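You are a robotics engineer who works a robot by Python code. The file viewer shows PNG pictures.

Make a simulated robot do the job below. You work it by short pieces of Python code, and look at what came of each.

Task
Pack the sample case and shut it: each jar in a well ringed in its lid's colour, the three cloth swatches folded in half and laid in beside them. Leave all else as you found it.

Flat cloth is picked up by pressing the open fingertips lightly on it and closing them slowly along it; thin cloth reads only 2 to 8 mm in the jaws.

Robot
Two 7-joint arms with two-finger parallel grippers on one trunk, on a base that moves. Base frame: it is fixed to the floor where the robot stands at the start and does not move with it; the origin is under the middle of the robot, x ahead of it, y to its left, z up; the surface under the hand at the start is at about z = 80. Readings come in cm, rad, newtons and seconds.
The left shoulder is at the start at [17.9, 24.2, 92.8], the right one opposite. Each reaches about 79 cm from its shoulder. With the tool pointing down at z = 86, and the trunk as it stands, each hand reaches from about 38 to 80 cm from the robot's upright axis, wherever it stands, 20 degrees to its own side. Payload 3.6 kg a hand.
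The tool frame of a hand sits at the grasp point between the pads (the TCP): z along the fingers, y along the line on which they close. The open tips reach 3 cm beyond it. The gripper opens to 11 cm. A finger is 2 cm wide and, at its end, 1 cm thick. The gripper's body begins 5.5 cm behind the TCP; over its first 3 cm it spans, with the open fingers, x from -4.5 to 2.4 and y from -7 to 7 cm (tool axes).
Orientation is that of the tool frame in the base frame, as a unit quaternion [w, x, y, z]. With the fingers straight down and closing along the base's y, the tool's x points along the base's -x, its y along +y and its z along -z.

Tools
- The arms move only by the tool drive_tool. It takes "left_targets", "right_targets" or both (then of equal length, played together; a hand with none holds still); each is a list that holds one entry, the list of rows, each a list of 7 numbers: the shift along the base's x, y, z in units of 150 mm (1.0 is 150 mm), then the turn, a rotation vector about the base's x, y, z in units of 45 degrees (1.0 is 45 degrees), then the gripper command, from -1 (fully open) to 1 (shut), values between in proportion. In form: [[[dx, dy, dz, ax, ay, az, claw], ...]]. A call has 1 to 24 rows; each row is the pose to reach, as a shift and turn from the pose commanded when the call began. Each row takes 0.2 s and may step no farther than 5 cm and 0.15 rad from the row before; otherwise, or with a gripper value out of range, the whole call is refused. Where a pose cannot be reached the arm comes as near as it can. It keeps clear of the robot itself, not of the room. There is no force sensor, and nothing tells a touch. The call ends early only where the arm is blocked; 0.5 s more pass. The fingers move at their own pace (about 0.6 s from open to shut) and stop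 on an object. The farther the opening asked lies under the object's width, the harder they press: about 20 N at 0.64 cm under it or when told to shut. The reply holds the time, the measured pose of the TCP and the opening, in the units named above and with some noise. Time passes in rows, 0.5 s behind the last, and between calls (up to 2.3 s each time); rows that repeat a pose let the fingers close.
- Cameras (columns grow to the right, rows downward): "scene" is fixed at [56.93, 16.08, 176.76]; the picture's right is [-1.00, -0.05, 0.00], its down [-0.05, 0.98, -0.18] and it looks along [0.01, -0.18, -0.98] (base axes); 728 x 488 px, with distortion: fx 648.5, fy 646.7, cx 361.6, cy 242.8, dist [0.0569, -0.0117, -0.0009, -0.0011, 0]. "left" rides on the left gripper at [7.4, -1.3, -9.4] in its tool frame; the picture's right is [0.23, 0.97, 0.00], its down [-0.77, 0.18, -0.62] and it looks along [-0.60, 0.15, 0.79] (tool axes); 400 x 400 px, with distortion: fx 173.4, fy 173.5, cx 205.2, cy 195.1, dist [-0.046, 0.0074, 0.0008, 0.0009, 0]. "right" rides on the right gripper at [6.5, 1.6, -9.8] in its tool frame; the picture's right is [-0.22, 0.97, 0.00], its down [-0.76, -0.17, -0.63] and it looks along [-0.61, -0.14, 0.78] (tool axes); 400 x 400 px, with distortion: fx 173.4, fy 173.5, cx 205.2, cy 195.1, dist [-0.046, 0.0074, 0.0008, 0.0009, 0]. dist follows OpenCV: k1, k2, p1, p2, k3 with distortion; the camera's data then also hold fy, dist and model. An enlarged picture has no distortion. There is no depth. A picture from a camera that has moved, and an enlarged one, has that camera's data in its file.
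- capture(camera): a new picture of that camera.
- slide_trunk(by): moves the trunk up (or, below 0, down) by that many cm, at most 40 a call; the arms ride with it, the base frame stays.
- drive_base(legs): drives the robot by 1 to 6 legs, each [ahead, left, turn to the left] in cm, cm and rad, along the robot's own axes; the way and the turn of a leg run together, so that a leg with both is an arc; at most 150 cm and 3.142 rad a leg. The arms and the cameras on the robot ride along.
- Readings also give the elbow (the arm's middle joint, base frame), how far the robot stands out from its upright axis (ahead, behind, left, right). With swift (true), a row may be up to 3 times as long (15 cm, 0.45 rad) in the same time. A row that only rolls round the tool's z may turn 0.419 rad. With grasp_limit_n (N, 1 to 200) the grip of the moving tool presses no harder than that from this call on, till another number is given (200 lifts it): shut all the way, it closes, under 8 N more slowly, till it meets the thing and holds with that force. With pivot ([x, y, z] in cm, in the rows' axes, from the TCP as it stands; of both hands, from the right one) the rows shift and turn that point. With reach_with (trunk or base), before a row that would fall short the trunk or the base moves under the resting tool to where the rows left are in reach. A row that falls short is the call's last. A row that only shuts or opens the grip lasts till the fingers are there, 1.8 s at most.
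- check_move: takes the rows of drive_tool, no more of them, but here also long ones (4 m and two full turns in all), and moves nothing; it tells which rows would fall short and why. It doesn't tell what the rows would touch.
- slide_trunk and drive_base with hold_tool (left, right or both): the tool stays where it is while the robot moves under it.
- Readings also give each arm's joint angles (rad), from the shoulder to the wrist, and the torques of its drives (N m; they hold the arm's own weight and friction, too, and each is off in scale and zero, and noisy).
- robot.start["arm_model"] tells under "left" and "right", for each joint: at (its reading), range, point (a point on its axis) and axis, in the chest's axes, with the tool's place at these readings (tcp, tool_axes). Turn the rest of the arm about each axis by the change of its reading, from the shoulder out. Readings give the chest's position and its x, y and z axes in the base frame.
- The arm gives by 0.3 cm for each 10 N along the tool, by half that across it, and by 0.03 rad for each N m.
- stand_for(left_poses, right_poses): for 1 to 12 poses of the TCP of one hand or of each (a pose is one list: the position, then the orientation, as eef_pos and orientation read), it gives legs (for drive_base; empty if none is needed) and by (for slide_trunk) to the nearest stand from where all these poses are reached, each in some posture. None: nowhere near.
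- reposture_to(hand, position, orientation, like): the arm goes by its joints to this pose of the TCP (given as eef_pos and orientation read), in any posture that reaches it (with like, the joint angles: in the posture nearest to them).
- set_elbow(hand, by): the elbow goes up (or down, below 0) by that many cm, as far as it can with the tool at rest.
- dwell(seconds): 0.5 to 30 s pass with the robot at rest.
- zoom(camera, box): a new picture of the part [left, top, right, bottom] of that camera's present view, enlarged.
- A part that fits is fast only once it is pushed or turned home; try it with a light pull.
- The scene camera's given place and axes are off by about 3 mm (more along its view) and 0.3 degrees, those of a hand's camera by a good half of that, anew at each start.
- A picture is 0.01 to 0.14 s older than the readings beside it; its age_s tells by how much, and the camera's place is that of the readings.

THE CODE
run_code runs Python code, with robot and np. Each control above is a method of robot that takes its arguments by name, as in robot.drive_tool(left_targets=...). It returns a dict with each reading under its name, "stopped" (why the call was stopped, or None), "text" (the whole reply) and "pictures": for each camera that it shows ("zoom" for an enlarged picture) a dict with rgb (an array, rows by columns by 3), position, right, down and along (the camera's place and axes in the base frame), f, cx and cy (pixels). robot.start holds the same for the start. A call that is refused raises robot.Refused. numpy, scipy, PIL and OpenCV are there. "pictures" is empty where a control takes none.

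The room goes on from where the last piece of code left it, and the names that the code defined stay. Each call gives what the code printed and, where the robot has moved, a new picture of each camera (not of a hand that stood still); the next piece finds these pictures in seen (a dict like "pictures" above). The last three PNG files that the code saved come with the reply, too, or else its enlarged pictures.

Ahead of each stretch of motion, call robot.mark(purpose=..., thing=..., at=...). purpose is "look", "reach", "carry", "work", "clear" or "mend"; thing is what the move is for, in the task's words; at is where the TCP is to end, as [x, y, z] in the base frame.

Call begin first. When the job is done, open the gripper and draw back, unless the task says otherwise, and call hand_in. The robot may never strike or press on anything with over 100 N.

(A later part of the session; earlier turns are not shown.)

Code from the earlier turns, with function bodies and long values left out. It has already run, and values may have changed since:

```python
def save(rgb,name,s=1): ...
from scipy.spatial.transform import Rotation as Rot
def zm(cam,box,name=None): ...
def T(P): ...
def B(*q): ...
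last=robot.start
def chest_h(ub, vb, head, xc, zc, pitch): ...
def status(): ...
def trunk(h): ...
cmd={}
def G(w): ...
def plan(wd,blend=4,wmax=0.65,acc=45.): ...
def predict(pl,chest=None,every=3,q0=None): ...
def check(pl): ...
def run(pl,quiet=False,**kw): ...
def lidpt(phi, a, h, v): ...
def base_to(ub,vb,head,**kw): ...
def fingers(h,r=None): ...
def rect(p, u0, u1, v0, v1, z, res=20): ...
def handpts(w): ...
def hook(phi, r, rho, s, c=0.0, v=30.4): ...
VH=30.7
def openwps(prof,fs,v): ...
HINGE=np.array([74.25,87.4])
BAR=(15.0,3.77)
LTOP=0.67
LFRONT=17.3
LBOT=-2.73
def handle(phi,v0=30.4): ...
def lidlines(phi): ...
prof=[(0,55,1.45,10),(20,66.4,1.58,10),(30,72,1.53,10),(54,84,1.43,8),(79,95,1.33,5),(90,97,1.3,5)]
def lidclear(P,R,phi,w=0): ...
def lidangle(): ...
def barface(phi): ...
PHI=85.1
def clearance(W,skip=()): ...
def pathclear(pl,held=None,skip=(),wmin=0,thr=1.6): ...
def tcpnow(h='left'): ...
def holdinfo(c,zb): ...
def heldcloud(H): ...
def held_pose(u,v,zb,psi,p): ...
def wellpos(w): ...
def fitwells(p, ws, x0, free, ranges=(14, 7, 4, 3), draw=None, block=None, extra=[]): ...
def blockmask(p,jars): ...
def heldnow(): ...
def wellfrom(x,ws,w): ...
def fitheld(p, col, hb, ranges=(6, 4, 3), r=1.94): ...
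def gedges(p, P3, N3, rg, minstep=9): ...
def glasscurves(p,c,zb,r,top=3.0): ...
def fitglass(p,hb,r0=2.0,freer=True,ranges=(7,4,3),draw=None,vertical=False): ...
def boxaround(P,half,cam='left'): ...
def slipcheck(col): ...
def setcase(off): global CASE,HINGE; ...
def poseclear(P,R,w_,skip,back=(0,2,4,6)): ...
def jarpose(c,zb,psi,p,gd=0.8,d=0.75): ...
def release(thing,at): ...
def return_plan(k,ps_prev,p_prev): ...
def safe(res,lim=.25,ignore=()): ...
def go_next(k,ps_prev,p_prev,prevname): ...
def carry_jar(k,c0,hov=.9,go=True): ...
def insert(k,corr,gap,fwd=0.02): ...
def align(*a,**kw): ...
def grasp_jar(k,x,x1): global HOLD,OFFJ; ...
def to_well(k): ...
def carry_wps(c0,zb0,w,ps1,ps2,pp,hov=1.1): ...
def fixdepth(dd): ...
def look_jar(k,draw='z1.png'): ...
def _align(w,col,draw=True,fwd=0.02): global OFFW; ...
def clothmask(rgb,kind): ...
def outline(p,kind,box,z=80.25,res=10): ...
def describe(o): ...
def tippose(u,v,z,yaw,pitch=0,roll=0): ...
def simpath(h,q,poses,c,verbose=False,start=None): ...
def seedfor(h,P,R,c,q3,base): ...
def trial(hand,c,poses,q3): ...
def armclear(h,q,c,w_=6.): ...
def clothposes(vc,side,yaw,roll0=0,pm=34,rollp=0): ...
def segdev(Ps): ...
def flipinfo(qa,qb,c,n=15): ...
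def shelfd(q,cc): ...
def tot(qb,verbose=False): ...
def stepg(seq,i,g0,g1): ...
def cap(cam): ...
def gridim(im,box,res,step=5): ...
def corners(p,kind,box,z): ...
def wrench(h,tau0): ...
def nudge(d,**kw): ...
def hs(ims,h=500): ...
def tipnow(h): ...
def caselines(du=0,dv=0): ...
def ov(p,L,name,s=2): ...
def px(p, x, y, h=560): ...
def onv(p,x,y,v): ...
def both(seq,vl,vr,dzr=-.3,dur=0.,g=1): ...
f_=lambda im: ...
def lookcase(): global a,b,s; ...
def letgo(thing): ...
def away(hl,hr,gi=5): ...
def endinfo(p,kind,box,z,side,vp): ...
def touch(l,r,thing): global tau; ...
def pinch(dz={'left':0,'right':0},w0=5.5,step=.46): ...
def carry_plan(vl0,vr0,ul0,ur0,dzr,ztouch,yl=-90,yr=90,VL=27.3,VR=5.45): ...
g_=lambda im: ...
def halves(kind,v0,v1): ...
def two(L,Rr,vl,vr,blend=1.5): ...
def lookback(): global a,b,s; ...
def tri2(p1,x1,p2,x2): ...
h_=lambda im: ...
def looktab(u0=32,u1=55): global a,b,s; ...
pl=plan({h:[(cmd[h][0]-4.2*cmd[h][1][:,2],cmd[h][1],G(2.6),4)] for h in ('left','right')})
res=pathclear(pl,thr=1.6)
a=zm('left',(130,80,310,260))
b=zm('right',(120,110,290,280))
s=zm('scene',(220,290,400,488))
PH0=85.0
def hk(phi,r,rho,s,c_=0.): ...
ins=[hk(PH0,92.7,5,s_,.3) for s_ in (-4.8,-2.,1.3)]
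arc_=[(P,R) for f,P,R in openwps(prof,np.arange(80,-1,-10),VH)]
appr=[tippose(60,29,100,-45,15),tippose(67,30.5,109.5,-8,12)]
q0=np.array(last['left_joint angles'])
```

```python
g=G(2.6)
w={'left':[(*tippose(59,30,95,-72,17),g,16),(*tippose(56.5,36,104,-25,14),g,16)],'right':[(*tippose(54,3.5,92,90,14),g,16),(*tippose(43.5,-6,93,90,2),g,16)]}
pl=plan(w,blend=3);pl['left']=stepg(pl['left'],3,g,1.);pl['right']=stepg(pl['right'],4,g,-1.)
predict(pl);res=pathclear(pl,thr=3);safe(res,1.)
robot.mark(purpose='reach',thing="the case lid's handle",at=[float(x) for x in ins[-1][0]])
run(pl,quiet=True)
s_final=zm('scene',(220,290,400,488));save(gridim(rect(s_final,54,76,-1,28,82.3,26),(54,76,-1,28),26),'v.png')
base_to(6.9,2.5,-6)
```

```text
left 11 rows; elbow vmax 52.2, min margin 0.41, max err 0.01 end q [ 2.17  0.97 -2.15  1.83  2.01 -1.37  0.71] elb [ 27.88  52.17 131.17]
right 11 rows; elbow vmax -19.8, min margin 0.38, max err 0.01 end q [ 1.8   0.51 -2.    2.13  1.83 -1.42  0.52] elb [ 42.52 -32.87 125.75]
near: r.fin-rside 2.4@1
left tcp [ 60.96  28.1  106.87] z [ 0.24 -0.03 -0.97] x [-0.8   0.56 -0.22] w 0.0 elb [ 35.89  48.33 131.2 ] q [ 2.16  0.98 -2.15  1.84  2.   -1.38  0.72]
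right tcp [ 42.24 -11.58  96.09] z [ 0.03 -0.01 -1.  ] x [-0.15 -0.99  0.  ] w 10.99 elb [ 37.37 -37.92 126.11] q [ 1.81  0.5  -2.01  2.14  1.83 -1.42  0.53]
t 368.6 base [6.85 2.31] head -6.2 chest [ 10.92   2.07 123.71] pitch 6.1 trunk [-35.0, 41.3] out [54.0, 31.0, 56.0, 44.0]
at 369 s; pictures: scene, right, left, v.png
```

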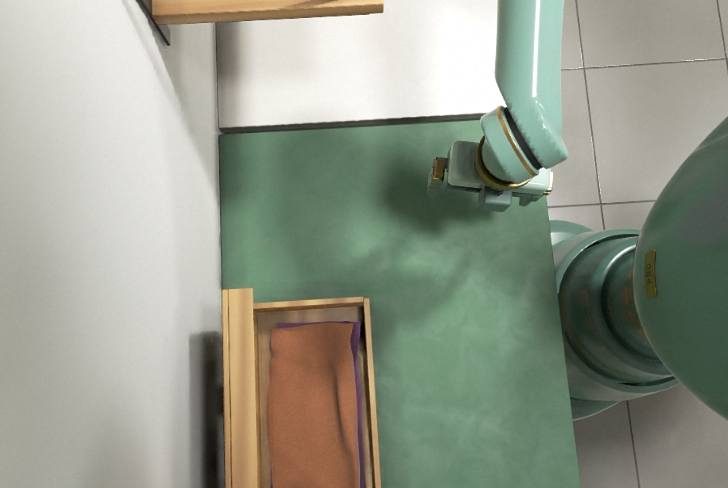

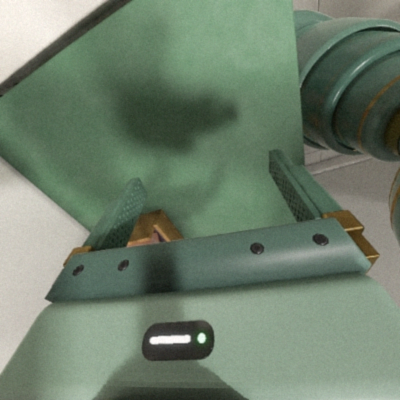

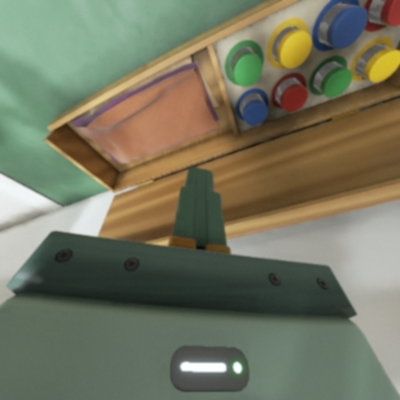

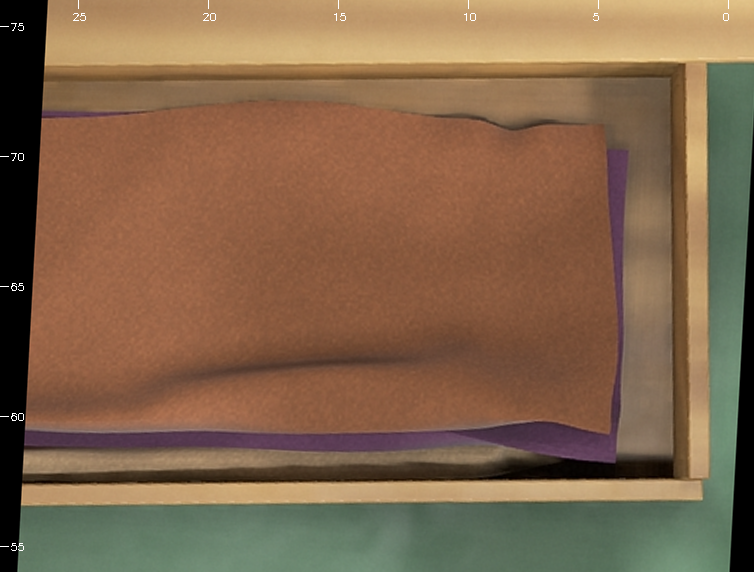

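```python
a=zm('left',(215,0,400,150));a2=zm('left',(50,40,240,190))
save(hs([a2['rgb'],a['rgb']],750),'u.png')
p=cap('left');save(gridim(rect(p,54,77,0,60,83.4,24),(54,77,0,60),24),'v.png')
```

```text
at 369 s; pictures: u.png, v.png
```

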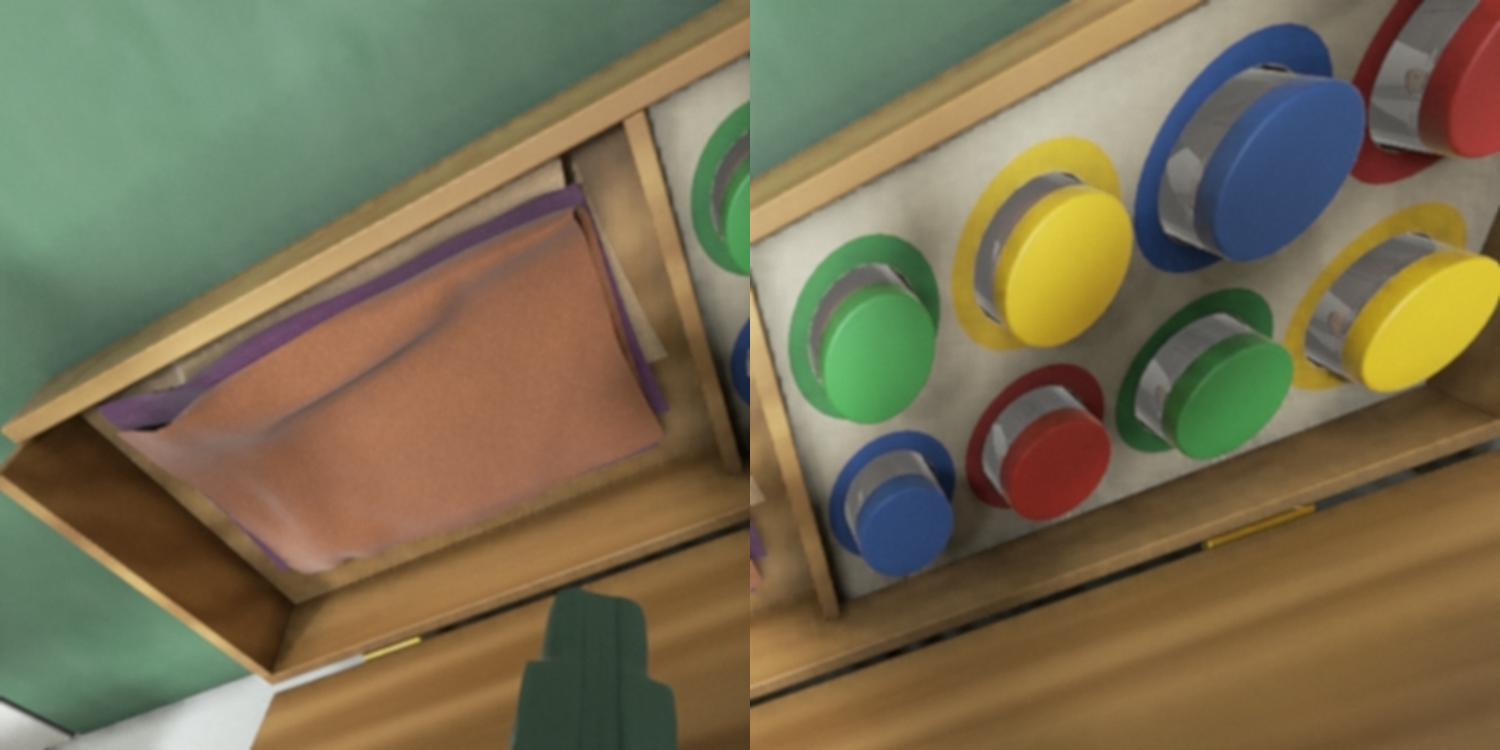

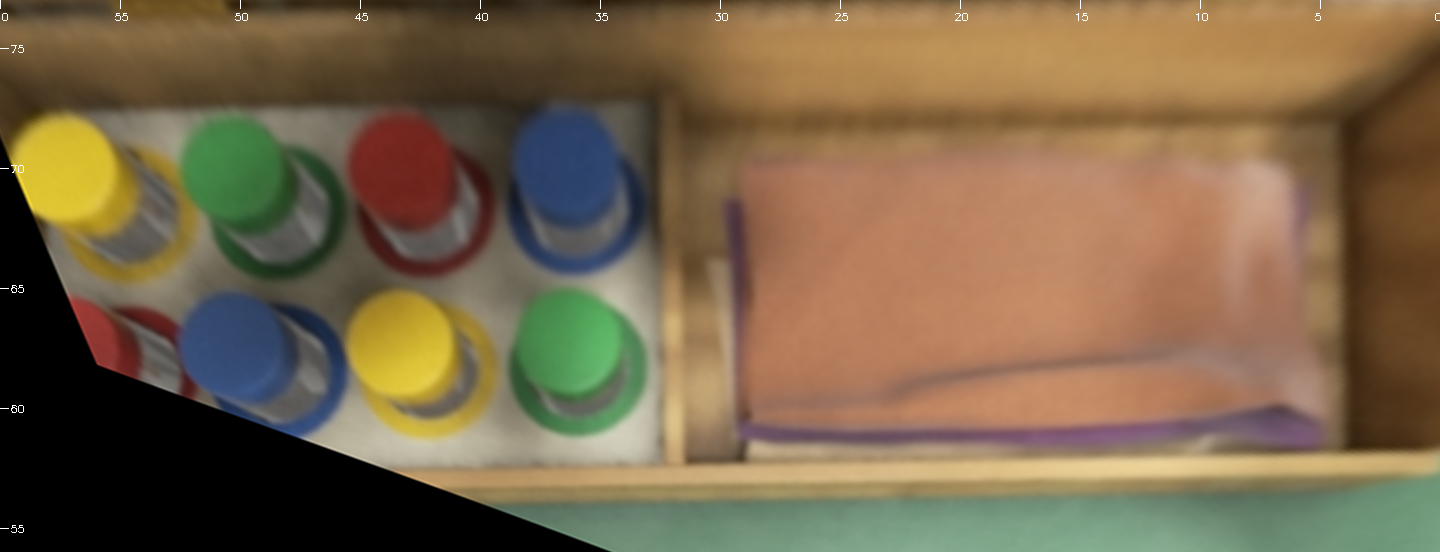

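```python
pl=plan({'left':[(*tippose(67.5,30.3,109.3,-8,12),1,14),(*ins[0],1,8)]},blend=2.5)
predict(pl);res=pathclear(pl,thr=3);safe(res,.8);check(pl)
run(pl)
p=zm('left',(110,70,300,260))
def hov(p,phi,name,s=2): ov(p,handle(phi,VH)+lidlines(phi)+fingers('left')+[(np.array([lidpt(phi,a_,LTOP,VH+v) for a_ in (15,)for v in (-4.5,4.5)]),(0,255,0))],name,s)
hov(p,PH0,'u.png');save(p['rgb'],'v.png',2)
```

```text
left 10 rows; elbow vmax 48.2, min margin 0.39, max err 0.01 end q [ 2.02  0.54 -2.16  0.93  2.4  -1.61  0.88] elb [ 43.64  36.89 131.43]
near: l.body-wall 1.1@9, l.fin-lid 2.3@9
check: every row is in reach
left tcp [ 73.87  30.42 110.16] z [ 0.13  0.08 -0.99] x [-0.99  0.   -0.13] w 0.0 elb [ 43.63  37.25 130.91] q [ 2.    0.56 -2.09  0.94  2.36 -1.64  0.91]
right tcp [ 42.28 -11.61  96.07] z [ 0.03 -0.01 -1.  ] x [-0.15 -0.99  0.  ] w 10.99 elb [ 37.37 -37.92 126.11] q [ 1.81  0.5  -2.01  2.14  1.83 -1.42  0.53]
t 371.1 base [6.85 2.31] head -6.2 chest [ 10.96   2.   123.71] pitch 6.1 trunk [-35.0, 41.3] out [67.0, 31.0, 46.0, 44.0]
left off cmd [ 0.01 -0.02 -0.06] [-0.004, -0.001, -0.001]
at 371 s; pictures: scene, left, u.png, v.png
```

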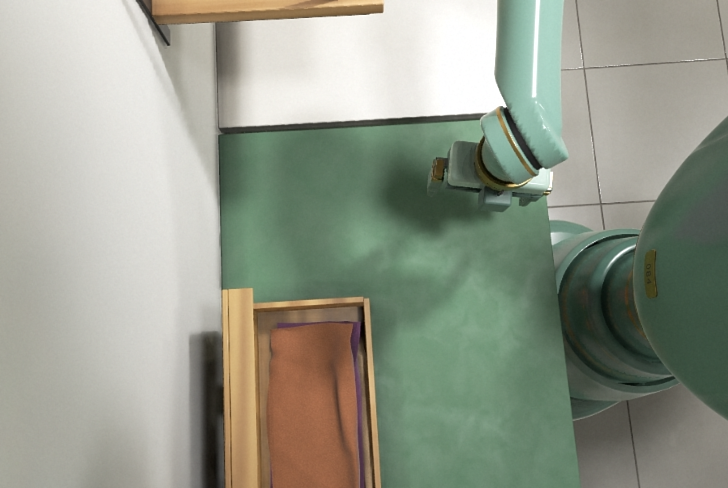

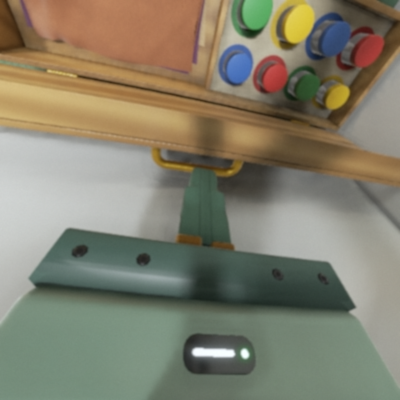

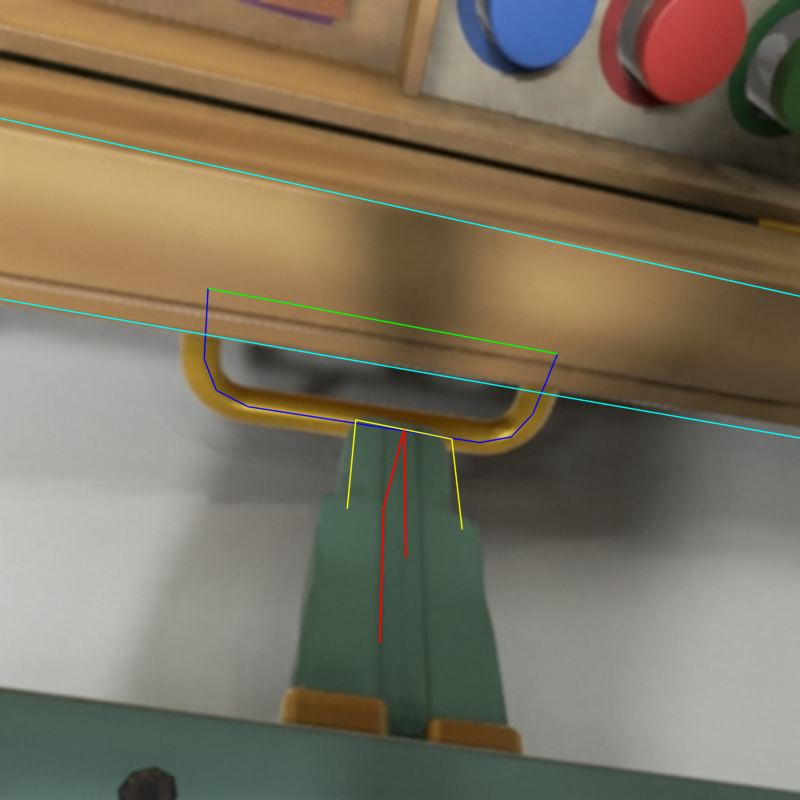

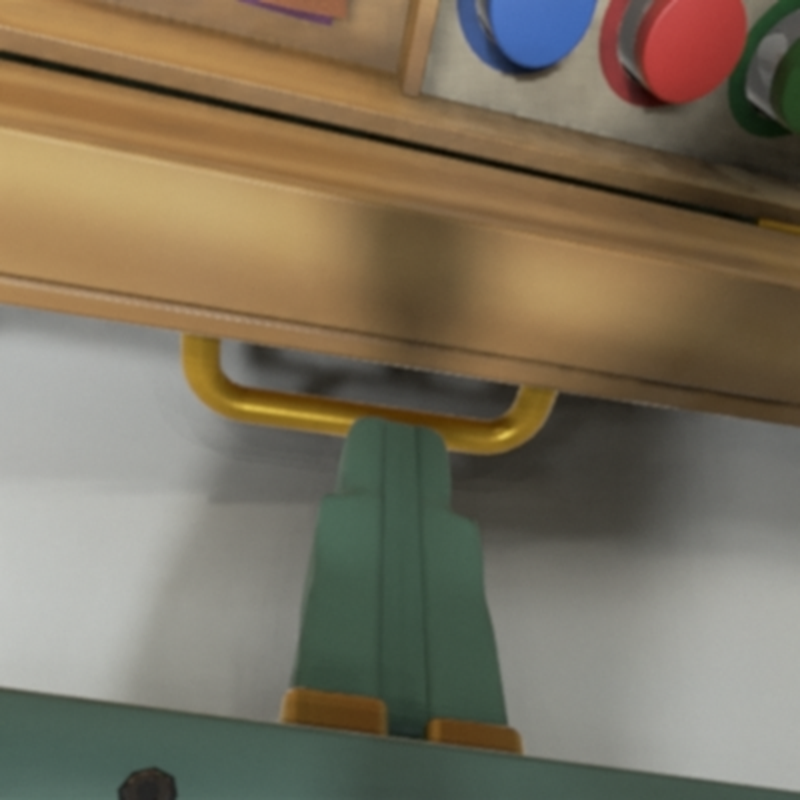

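```python
wp=[hk(PH0,93.5,5,-2.,.22),hk(PH0,93.5,5,.9,.2)]
for P,R in wp: print(T(P+3*R[:,2]),lidclear(P,R,PH0))
pl=plan({'left':[(*wp[0],1,5),(*wp[1],1,3)]},blend=.3)
tau={'left':np.array(last['left_joint torques'])}
run(pl);print(*wrench('left',tau['left']),barface(PH0),lidangle())
```

```text
[ 74.69  30.7  104.46] {'fin': (0.24, 75.7, 104.2), 'body': (7.31, 77.7, 111.8), 'cam': (10.62, 67.1, 114.0)}
[ 75.14  30.7  101.6 ] {'fin': (0.21, 76.1, 101.4), 'body': (4.41, 78.1, 109.0), 'cam': (7.75, 67.6, 111.1)}
left tcp [ 74.69  30.36 104.51] z [ 0.14  0.08 -0.99] x [-0.99  0.   -0.14] w 0.0 elb [ 44.48  36.74 127.82] q [ 1.88  0.54 -2.08  0.9   2.27 -1.52  0.86]
right tcp [ 42.28 -11.62  96.07] z [ 0.03 -0.01 -1.  ] x [-0.15 -0.99  0.  ] w 10.99 elb [ 37.37 -37.92 126.11] q [ 1.81  0.5  -2.01  2.14  1.83 -1.42  0.53]
t 373.3 base [6.86 2.31] head -6.2 chest [ 10.96   2.   123.71] pitch 6.1 trunk [-35.0, 41.3] out [68.0, 31.0, 45.0, 44.0]
left off cmd [-0.01 -0.08 -0.04] [-0.003, 0.005, -0.001]
[ 0.52  0.56 -0.26] [ 0.1  -0.35  0.06  0.29  0.01  0.01  0.02] [-1.72  0.16  2.13] 84.92
at 373 s; pictures: scene, left, 987_zoom.png
```

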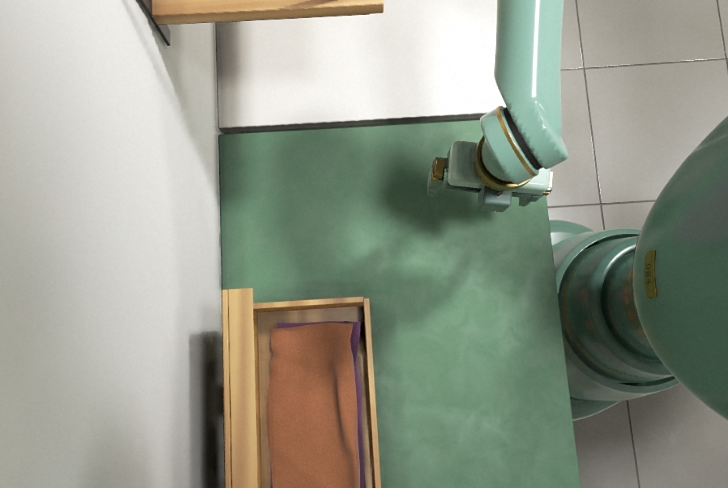

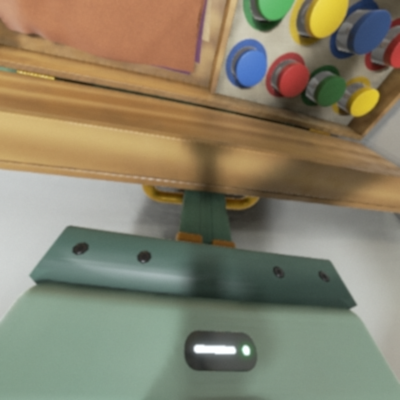

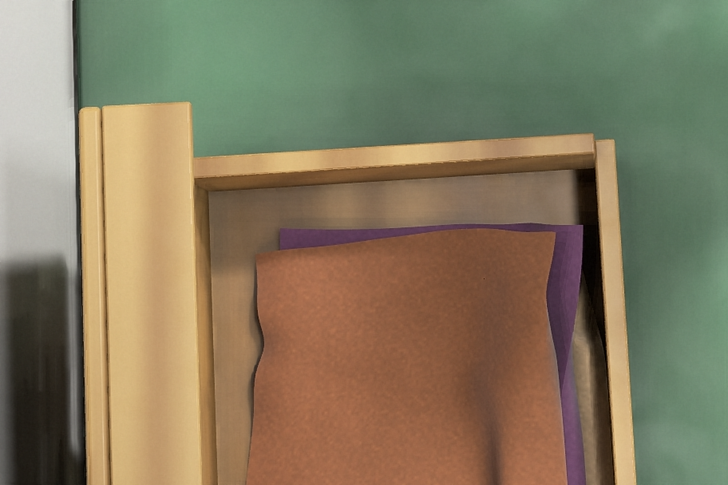

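```python
pr_=np.array(prof,float)
def arcwp(f,c_=0.):
    r_,s_,rho=[np.interp(f,pr_[:,0],pr_[:,k_]) for k_ in (1,2,3)];return hook(f,min(r_,93.5),rho,s_,c_,VH)
fs=[81,76,70,64,58,52,45]
for f in fs: print(f,lidclear(*arcwp(f,.05),f))
pl=plan({'left':[(*arcwp(f,.05),1,6) for f in fs]},blend=.5);predict(pl)
robot.mark(purpose='work',thing='the case lid: shut it by its handle',at=[float(x) for x in arcwp(0)[0]])
run(pl);print(*wrench('left',tau['left']),barface(45))
p=zm('left',(100,70,320,290));hov(p,45,'u.png');s=zm('scene',(200,260,420,488));ov(s,lidlines(45)+caselines(),'v.png',1)
```

```text
81 {'fin': (0.35, 75.4, 100.9), 'body': (4.0, 76.6, 108.3), 'cam': (7.3, 66.1, 110.0)}
76 {'fin': (0.35, 74.2, 100.8), 'body': (3.95, 74.5, 107.9), 'cam': (7.26, 64.1, 108.8)}
70 {'fin': (0.46, 72.6, 100.6), 'body': (4.04, 72.3, 107.3), 'cam': (7.45, 62.1, 107.8)}
64 {'fin': (0.51, 71.1, 100.2), 'body': (4.13, 70.2, 106.7), 'cam': (7.66, 60.2, 106.6)}
58 {'fin': (0.45, 69.7, 99.7), 'body': (4.2, 68.2, 105.8), 'cam': (7.87, 58.3, 105.3)}
52 {'fin': (0.39, 68.3, 99.0), 'body': (4.27, 66.2, 104.8), 'cam': (8.11, 56.6, 103.8)}
45 {'fin': (0.32, 66.7, 98.0), 'body': (4.38, 64.0, 103.4), 'cam': (8.4, 54.7, 101.9)}
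left 11 rows; elbow vmax 47.6, min margin 0.25, max err 0.01 end q [ 2.07  0.94 -2.31  1.94  1.27 -1.2   1.74] elb [ 37.19  47.58 129.4 ]
left tcp [ 64.05  30.26 101.13] z [ 0.56  0.15 -0.81] x [-0.82 -0.   -0.57] w 0.0 elb [ 36.72  48.42 127.38] q [ 1.97  0.99 -2.17  1.95  1.27 -1.28  1.71]
right tcp [ 42.27 -11.61  96.07] z [ 0.03 -0.01 -1.  ] x [-0.15 -0.99  0.  ] w 10.99 elb [ 37.37 -37.92 126.11] q [ 1.81  0.5  -2.01  2.14  1.83 -1.42  0.52]
t 376.0 base [6.86 2.31] head -6.2 chest [ 10.95   2.01 123.72] pitch 6.1 trunk [-35.0, 41.3] out [56.0, 31.0, 56.0, 44.0]
left off cmd [-0.06  0.02  0.  ] [-0.003, -0.002, -0.0]
[-3.05  4.92  6.96] [-5.19 -0.7   2.54  1.67 -0.55 -0.25 -0.01] [-1.6   0.18  1.71]
at 376 s; pictures: scene, left, u.png, v.png
```

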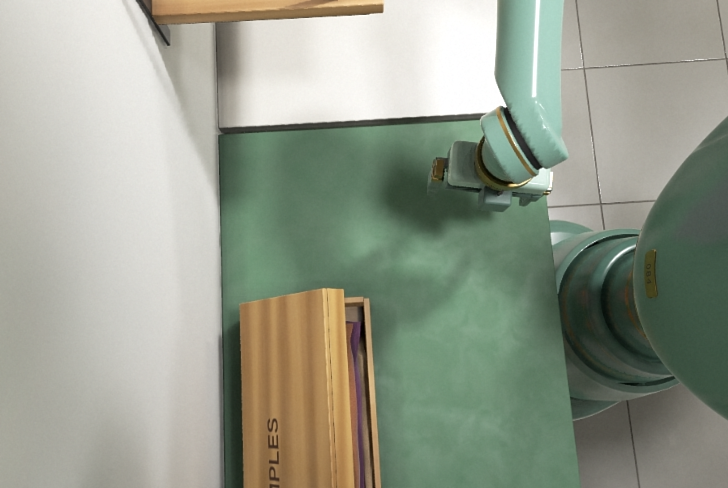

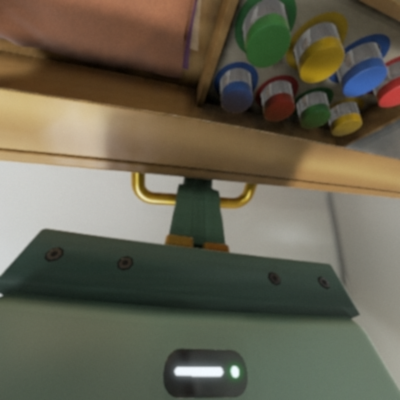

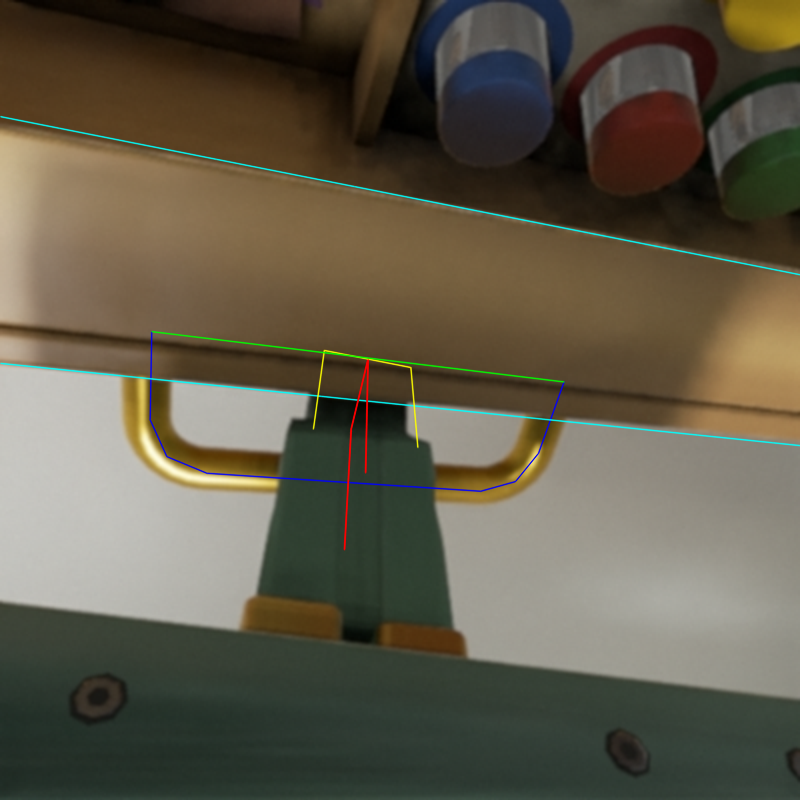

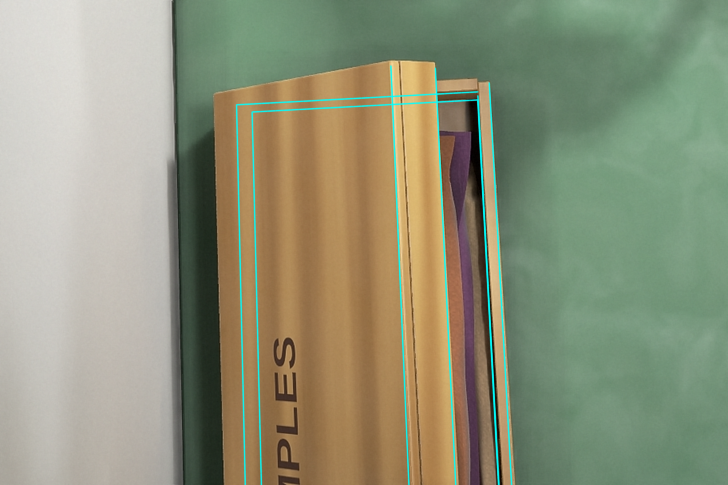

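```python
import inspect
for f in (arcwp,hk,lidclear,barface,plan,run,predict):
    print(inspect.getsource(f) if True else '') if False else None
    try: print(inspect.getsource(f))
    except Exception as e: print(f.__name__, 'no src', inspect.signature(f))
status()
for f in [45,38,30,22,15,8,3,0]:
    P,R=arcwp(f,0.0)
    print(f,np.round(T(P),2),np.round(R[:,2],2),lidclear(P,R,f))
```

```text
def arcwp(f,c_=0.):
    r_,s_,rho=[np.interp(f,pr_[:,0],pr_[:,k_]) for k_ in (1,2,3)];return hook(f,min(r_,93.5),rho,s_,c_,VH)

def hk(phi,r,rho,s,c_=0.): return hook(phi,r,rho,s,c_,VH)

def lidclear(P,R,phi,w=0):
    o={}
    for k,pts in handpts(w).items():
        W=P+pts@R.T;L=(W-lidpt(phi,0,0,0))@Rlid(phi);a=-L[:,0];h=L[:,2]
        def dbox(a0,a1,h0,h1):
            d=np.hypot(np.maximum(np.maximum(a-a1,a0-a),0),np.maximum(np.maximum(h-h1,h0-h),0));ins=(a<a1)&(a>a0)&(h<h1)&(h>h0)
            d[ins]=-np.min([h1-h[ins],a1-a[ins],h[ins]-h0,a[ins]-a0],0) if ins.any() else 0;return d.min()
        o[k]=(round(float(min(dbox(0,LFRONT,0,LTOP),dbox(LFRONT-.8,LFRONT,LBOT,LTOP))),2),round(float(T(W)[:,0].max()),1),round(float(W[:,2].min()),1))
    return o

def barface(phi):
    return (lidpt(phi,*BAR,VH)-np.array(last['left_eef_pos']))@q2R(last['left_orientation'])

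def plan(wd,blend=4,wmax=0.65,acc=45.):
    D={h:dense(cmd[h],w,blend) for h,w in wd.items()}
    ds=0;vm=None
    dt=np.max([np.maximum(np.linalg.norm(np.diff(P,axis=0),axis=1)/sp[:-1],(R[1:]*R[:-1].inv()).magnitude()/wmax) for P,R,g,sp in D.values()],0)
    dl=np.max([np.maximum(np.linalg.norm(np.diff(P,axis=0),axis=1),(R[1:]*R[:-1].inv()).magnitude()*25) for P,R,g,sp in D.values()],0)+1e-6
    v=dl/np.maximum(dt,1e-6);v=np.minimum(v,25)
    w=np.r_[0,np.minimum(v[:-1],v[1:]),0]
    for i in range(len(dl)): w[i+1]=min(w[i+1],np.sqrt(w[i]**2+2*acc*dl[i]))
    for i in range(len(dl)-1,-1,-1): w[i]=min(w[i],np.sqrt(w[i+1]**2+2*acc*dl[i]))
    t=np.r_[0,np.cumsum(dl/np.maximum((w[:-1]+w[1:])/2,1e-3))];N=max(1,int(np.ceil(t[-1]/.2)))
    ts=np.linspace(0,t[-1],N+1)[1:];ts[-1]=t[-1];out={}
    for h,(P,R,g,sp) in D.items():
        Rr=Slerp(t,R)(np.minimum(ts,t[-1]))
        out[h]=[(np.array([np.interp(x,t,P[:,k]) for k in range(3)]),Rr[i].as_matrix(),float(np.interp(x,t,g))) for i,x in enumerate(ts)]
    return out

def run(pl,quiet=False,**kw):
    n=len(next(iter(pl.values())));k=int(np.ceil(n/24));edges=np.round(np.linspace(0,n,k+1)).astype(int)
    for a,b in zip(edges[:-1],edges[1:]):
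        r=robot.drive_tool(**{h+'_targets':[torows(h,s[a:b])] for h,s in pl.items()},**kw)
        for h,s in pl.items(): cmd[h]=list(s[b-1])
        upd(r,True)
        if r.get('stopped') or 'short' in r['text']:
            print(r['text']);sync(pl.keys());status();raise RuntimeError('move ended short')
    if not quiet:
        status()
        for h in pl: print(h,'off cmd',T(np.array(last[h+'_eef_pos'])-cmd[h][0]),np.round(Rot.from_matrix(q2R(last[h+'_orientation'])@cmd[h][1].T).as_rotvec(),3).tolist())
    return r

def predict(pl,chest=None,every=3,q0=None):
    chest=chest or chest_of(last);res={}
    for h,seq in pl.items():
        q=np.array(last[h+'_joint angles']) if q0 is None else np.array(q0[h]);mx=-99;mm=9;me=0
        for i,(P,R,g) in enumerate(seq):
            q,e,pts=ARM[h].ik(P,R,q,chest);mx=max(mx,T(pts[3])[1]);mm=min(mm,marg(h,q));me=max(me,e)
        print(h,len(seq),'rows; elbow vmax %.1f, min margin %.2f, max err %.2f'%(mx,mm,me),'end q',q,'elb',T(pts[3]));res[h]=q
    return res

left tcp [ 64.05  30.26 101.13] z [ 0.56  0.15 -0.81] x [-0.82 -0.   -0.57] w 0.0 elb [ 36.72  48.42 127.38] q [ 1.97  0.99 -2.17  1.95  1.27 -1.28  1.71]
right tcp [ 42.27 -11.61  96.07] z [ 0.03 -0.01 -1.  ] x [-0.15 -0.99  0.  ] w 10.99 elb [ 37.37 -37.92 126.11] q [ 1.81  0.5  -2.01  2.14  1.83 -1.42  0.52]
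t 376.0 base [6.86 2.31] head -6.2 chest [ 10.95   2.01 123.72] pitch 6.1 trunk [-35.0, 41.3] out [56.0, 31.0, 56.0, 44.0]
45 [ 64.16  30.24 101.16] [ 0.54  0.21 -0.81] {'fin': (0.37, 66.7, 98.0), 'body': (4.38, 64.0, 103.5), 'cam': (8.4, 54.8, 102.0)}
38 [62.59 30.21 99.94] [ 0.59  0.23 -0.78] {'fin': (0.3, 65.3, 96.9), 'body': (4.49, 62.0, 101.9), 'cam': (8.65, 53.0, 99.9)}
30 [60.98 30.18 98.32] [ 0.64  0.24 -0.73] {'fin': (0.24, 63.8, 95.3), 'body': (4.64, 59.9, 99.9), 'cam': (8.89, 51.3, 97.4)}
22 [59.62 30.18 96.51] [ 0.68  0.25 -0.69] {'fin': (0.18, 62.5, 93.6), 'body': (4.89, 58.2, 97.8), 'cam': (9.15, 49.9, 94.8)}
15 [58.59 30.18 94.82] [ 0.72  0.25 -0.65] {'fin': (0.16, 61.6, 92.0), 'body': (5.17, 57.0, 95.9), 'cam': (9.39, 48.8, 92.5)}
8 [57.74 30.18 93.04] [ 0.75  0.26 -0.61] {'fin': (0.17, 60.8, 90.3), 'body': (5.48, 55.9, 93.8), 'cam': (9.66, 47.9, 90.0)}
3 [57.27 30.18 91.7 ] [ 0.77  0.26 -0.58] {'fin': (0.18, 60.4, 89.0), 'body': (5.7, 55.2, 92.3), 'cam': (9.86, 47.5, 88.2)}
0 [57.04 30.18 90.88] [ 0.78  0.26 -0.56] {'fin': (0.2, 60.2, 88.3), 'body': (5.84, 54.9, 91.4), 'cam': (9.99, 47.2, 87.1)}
at 376 s; pictures: none, as the robot has not moved
```

```python
pl_all=plan({'left':[(*arcwp(f,0.02),1,6) for f in [38,30,22,15,8,3,0]]},blend=.5)
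predict(pl_all)
print(pr_)
print(cmd['left'][2], barface(45))
```

```text
left 12 rows; elbow vmax 49.8, min margin 0.30, max err 0.00 end q [ 1.55  1.01 -2.26  2.13  0.43 -1.54  2.45] elb [ 36.04  49.05 119.33]
[[ 0.   55.    1.45 10.  ]
 [20.   66.4   1.58 10.  ]
 [30.   72.    1.53 10.  ]
 [54.   84.    1.43  8.  ]
 [79.   95.    1.33  5.  ]
 [90.   97.    1.3   5.  ]]
1.0 [-1.6   0.18  1.71]
at 376 s; pictures: none, as the robot has not moved
```

```python
Pe,Re=arcwp(0,0.15)
robot.mark(purpose='work',thing='the case lid: shut it by its handle',at=[float(x) for x in Pe])
wp=[(*arcwp(38,0.02),1,6),(*arcwp(30,0.02),1,6),(*arcwp(22,0.02),1,6),(*arcwp(15,0.02),1,5),(*arcwp(8,0.02),1,4),(*arcwp(3,0.04),1,3),(*arcwp(0,0.15),1,2)]
pl=plan({'left':wp},blend=.5)
predict(pl)
r=run(pl)
print(barface(0))
```

```text
left 16 rows; elbow vmax 49.8, min margin 0.30, max err 0.02 end q [ 1.55  1.01 -2.26  2.13  0.43 -1.54  2.45] elb [ 36.03  49.04 119.26]
left tcp [56.93 30.1  90.77] z [ 0.8   0.17 -0.57] x [-0.58 -0.   -0.82] w 0.0 elb [ 34.92  49.74 118.  ] q [ 1.45  1.05 -2.14  2.13  0.42 -1.54  2.39]
right tcp [ 42.27 -11.61  96.07] z [ 0.03 -0.01 -1.  ] x [-0.15 -0.99  0.  ] w 10.99 elb [ 37.37 -37.92 126.11] q [ 1.81  0.5  -2.01  2.14  1.83 -1.42  0.53]
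t 379.7 base [6.86 2.31] head -6.2 chest [ 10.98   2.02 123.65] pitch 6.1 trunk [-35.0, 41.3] out [50.0, 31.0, 57.0, 44.0]
left off cmd [-0.02 -0.08  0.01] [-0.001, 0.003, 0.001]
[-1.66  0.3   1.74]
at 380 s; pictures: scene, left
```

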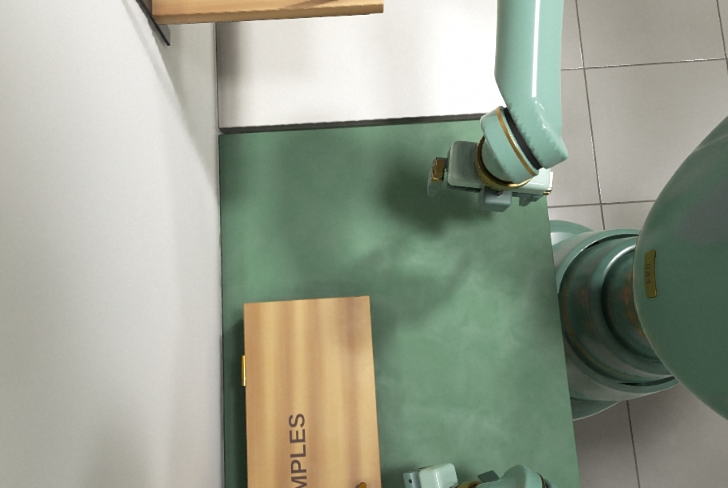

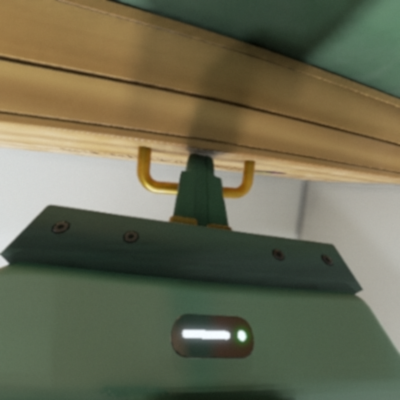

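```python
p=cap('left');hov(p,0,'a.png',2)
ps=cap('scene');ov(ps,lidlines(0)+handle(0,VH),'b.png',2)
z=zm('left',[100,40,300,240]);save(z['rgb'],'c.png',1)
print(LTOP,LFRONT,LBOT)
```

```text
0.67 17.3 -2.73
at 380 s; pictures: a.png, b.png, c.png
```

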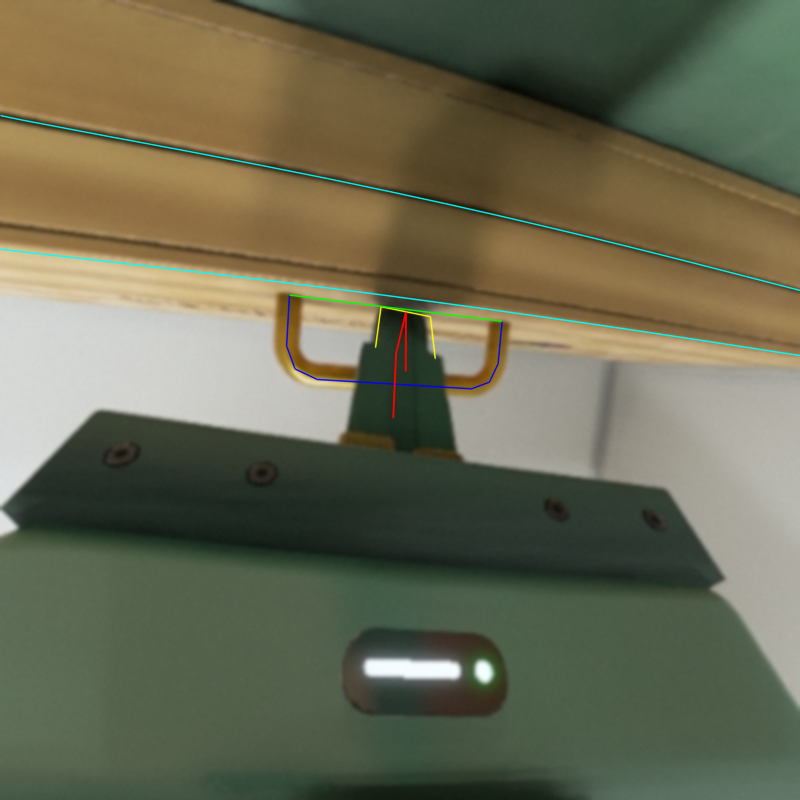

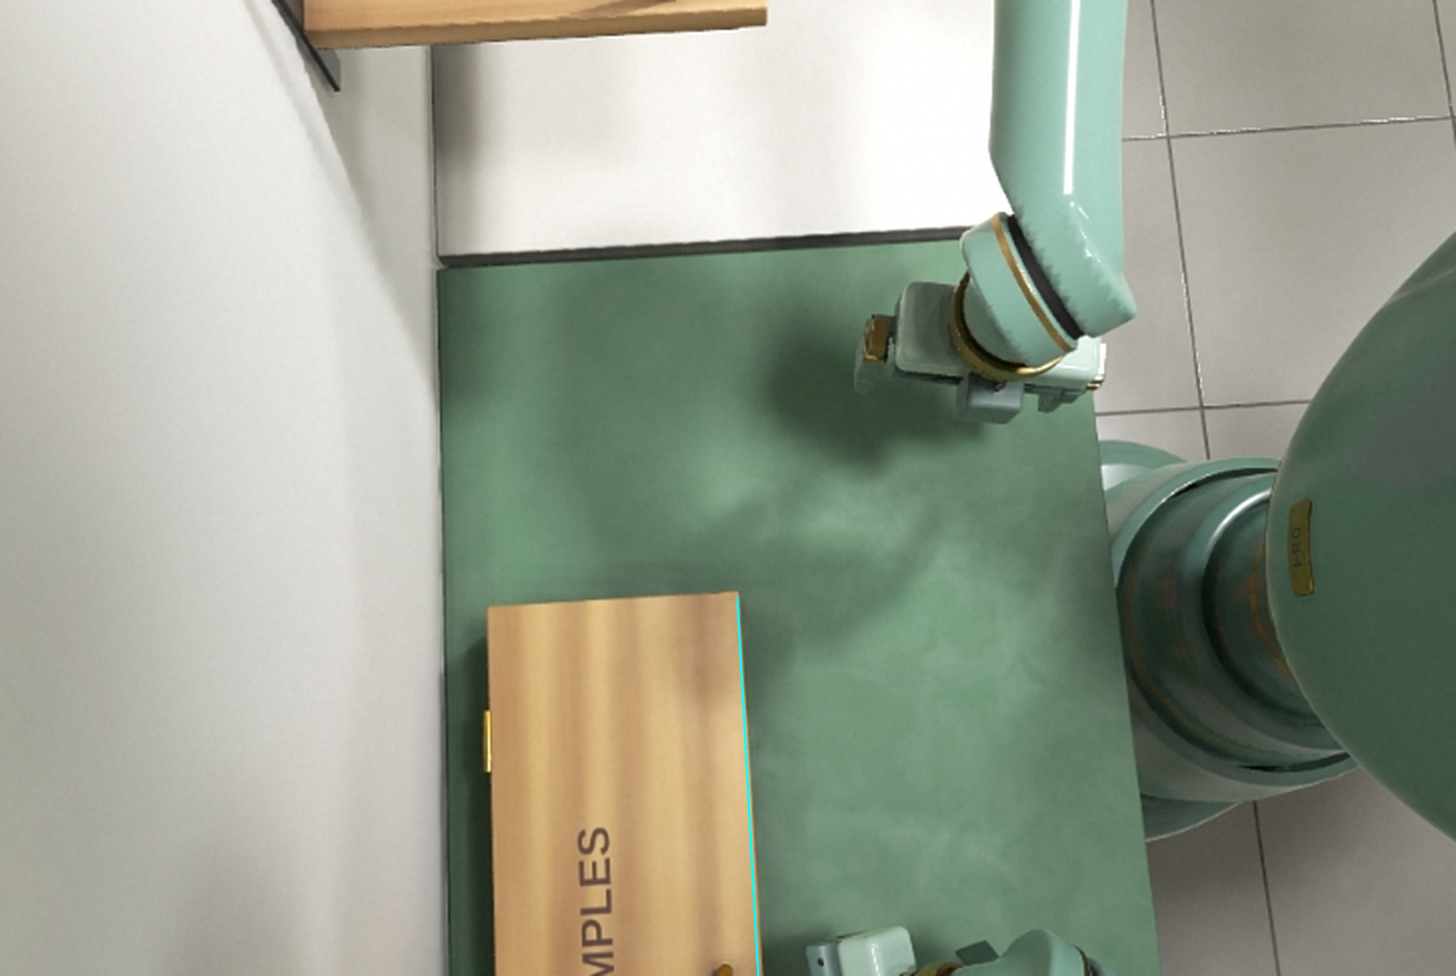

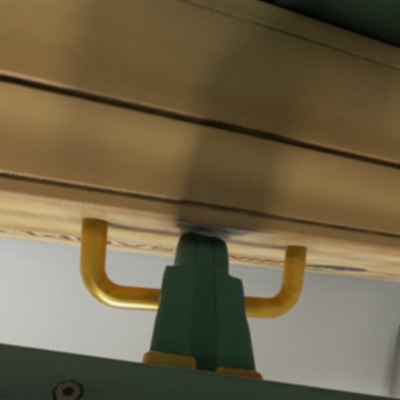

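```python
PHI=0
P0,R0,_=cmd['left'];t0=T(P0)
P1=B(t0[0]-3.2,t0[1]-.3,t0[2]+.15)
P2=B(46.5,28.5,98.)
pl=plan({'left':[(P1,R0,1,7),(P2,R0,-1,16)]},blend=1.2)
predict(pl)
for P,R,g in pl['left']:
    w=(1-g)/2*11
    pts=P+handpts(w)['fin']@R.T
    d=np.min([np.linalg.norm(pts-lidpt(0,*BAR,VH+v),axis=1).min() for v in np.linspace(-4,4,33)])
    print(np.round(T(P),2),round(g,2),lidclear(P,R,0,w)['fin'],'bar',round(d,2))
```

```text
left 8 rows; elbow vmax 51.6, min margin 0.09, max err 5.26 end q [ 1.67  0.88 -2.47  2.41  0.72 -2.11  2.9 ] elb [ 38.9   46.46 120.92]
[56.28 30.12 90.79] 1.0 (0.11, 59.4, 88.2) bar 1.02
[55.06 30.   90.85] 1.0 (0.17, 58.2, 88.2) bar 1.67
[53.87 29.87 91.09] 1.0 (1.16, 57.0, 88.5) bar 2.48
[52.42 29.62 92.22] 0.63 (2.8, 55.7, 89.5) bar 3.55
[50.44 29.25 94.15] 0.09 (5.26, 53.9, 91.3) bar 5.61
[48.46 28.87 96.09] -0.46 (7.76, 52.2, 93.1) bar 8.23
[46.99 28.59 97.52] -0.86 (9.62, 50.9, 94.4) bar 10.36
[46.5 28.5 98. ] -1.0 (10.24, 50.4, 94.8) bar 11.08
at 380 s; pictures: none, as the robot has not moved
```

```python
def ry(deg): 
    ax=B(0,1,0)-B(0,0,0)
    return Rot.from_rotvec(ax*np.radians(deg)).as_matrix()
for (u,v,z,dp) in [(50,28,98,15),(50,28,98,25),(51,28,99,20),(49,27,97,25),(50,28,96,20)]:
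    R2=ry(dp)@R0
    pl=plan({'left':[(P1,R0,1,7),(B(u,v,z),R2,-1,14)]},blend=1.2)
    print((u,v,z,dp),np.round(T(R2[:,2]),2));predict(pl)
```

```text
(50, 28, 98, 15) [ 0.63  0.17 -0.75]
left 7 rows; elbow vmax 51.7, min margin 0.04, max err 0.01 end q [ 1.65  1.16 -2.04  2.48  1.   -1.77  2.25] elb [ 33.1   51.67 121.66]
(50, 28, 98, 25) [ 0.49  0.17 -0.85]
left 8 rows; elbow vmax 51.4, min margin 0.10, max err 0.01 end q [ 1.74  1.14 -2.03  2.41  1.25 -1.71  2.1 ] elb [ 33.65  51.35 123.1 ]
(51, 28, 99, 20) [ 0.56  0.17 -0.81]
left 7 rows; elbow vmax 51.5, min margin 0.08, max err 0.01 end q [ 1.73  1.15 -2.02  2.43  1.17 -1.73  2.14] elb [ 33.47  51.48 122.98]
(49, 27, 97, 25) [ 0.49  0.17 -0.85]
left 8 rows; elbow vmax 50.9, min margin 0.08, max err 0.02 end q [ 1.69  1.1  -2.03  2.43  1.23 -1.75  2.18] elb [ 34.53  50.68 122.4 ]
(50, 28, 96, 20) [ 0.56  0.17 -0.81]
left 7 rows; elbow vmax 51.2, min margin 0.09, max err 0.01 end q [ 1.65  1.13 -2.06  2.42  1.05 -1.71  2.19] elb [ 33.76  51.21 121.58]
at 380 s; pictures: none, as the robot has not moved
```

```python
R2=ry(30)@R0;P2=B(50,28,97.5)
pl=plan({'left':[(P1,R0,1,7),(P2,R2,-1,14)]},blend=1.2)
predict(pl)
ok=True
for P,R,g in pl['left']:
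    w=(1-g)/2*11
    hp=handpts(w)
    pts=P+np.vstack([hp['fin'],hp['body']])@R.T
    d=np.min([np.linalg.norm(pts-lidpt(0,*BAR,VH+v),axis=1).min() for v in np.linspace(-4,4,33)])
    lc=lidclear(P,R,0,w)
    print(np.round(T(P),2),round(g,2),lc['fin'],'bar',round(d,2))
    ok&=(d>0.9 and lc['fin'][0]>0.05)
print(ok)
if ok:
    robot.mark(purpose='clear',thing='the case lid: let go of its handle',at=[float(x) for x in P2])
    r=run(pl)
```

```text
left 8 rows; elbow vmax 51.2, min margin 0.14, max err 0.02 end q [ 1.77  1.12 -2.04  2.37  1.36 -1.67  2.03] elb [ 34.12  51.01 123.55]
[56.13 30.1  90.8 ] 1.0 (0.12, 59.3, 88.2) bar 1.09
[54.77 29.97 90.87] 1.0 (0.27, 57.9, 88.3) bar 1.85
[53.68 29.78 91.31] 0.92 (1.42, 56.8, 88.6) bar 2.6
[52.81 29.41 92.56] 0.5 (2.76, 56.0, 89.6) bar 3.28
[51.9  28.95 94.17] 0.01 (4.41, 55.0, 90.8) bar 4.45
[50.99 28.49 95.77] -0.48 (5.87, 53.9, 92.0) bar 6.27
[50.25 28.12 97.06] -0.87 (7.09, 53.0, 93.0) bar 8.0
[50.  28.  97.5] -1.0 (7.52, 52.6, 93.4) bar 8.61
True
left tcp [49.99 27.99 97.49] z [ 0.42  0.17 -0.89] x [-0.91  0.   -0.42] w 10.97 elb [ 33.88  51.16 122.91] q [ 1.72  1.13 -1.98  2.37  1.36 -1.7   2.03]
right tcp [ 42.28 -11.62  96.06] z [ 0.03 -0.01 -1.  ] x [-0.15 -0.99  0.  ] w 10.99 elb [ 37.37 -37.92 126.11] q [ 1.81  0.5  -2.01  2.14  1.83 -1.42  0.53]
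t 381.7 base [6.86 2.31] head -6.2 chest [ 10.99   1.99 123.64] pitch 6.1 trunk [-35.0, 41.3] out [43.0, 31.0, 58.0, 44.0]
left off cmd [-0.01 -0.01 -0.01] [-0.001, 0.001, -0.002]
at 382 s; pictures: scene, left
```

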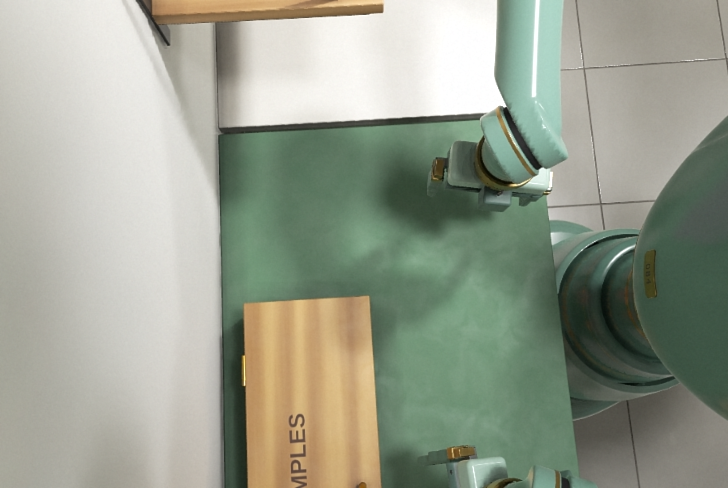

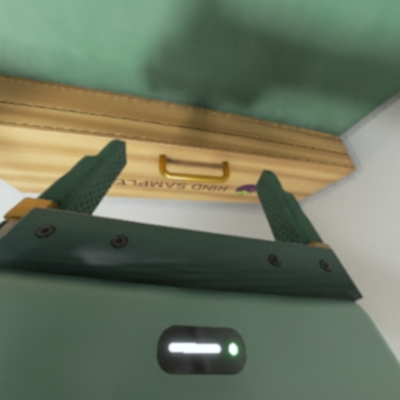

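```python
p=cap('left');ov(p,lidlines(0)+handle(0,VH),'a.png',3)
z1=zm('left',[0,40,200,240]);z2=zm('left',[190,60,390,260])
save(np.hstack([z1['rgb'],z2['rgb']])[::-1,::-1].copy(),'b.png',2)
pr=cap('right');save(pr['rgb'],'c.png',2)
```

```text
at 382 s; pictures: a.png, b.png, c.png
```

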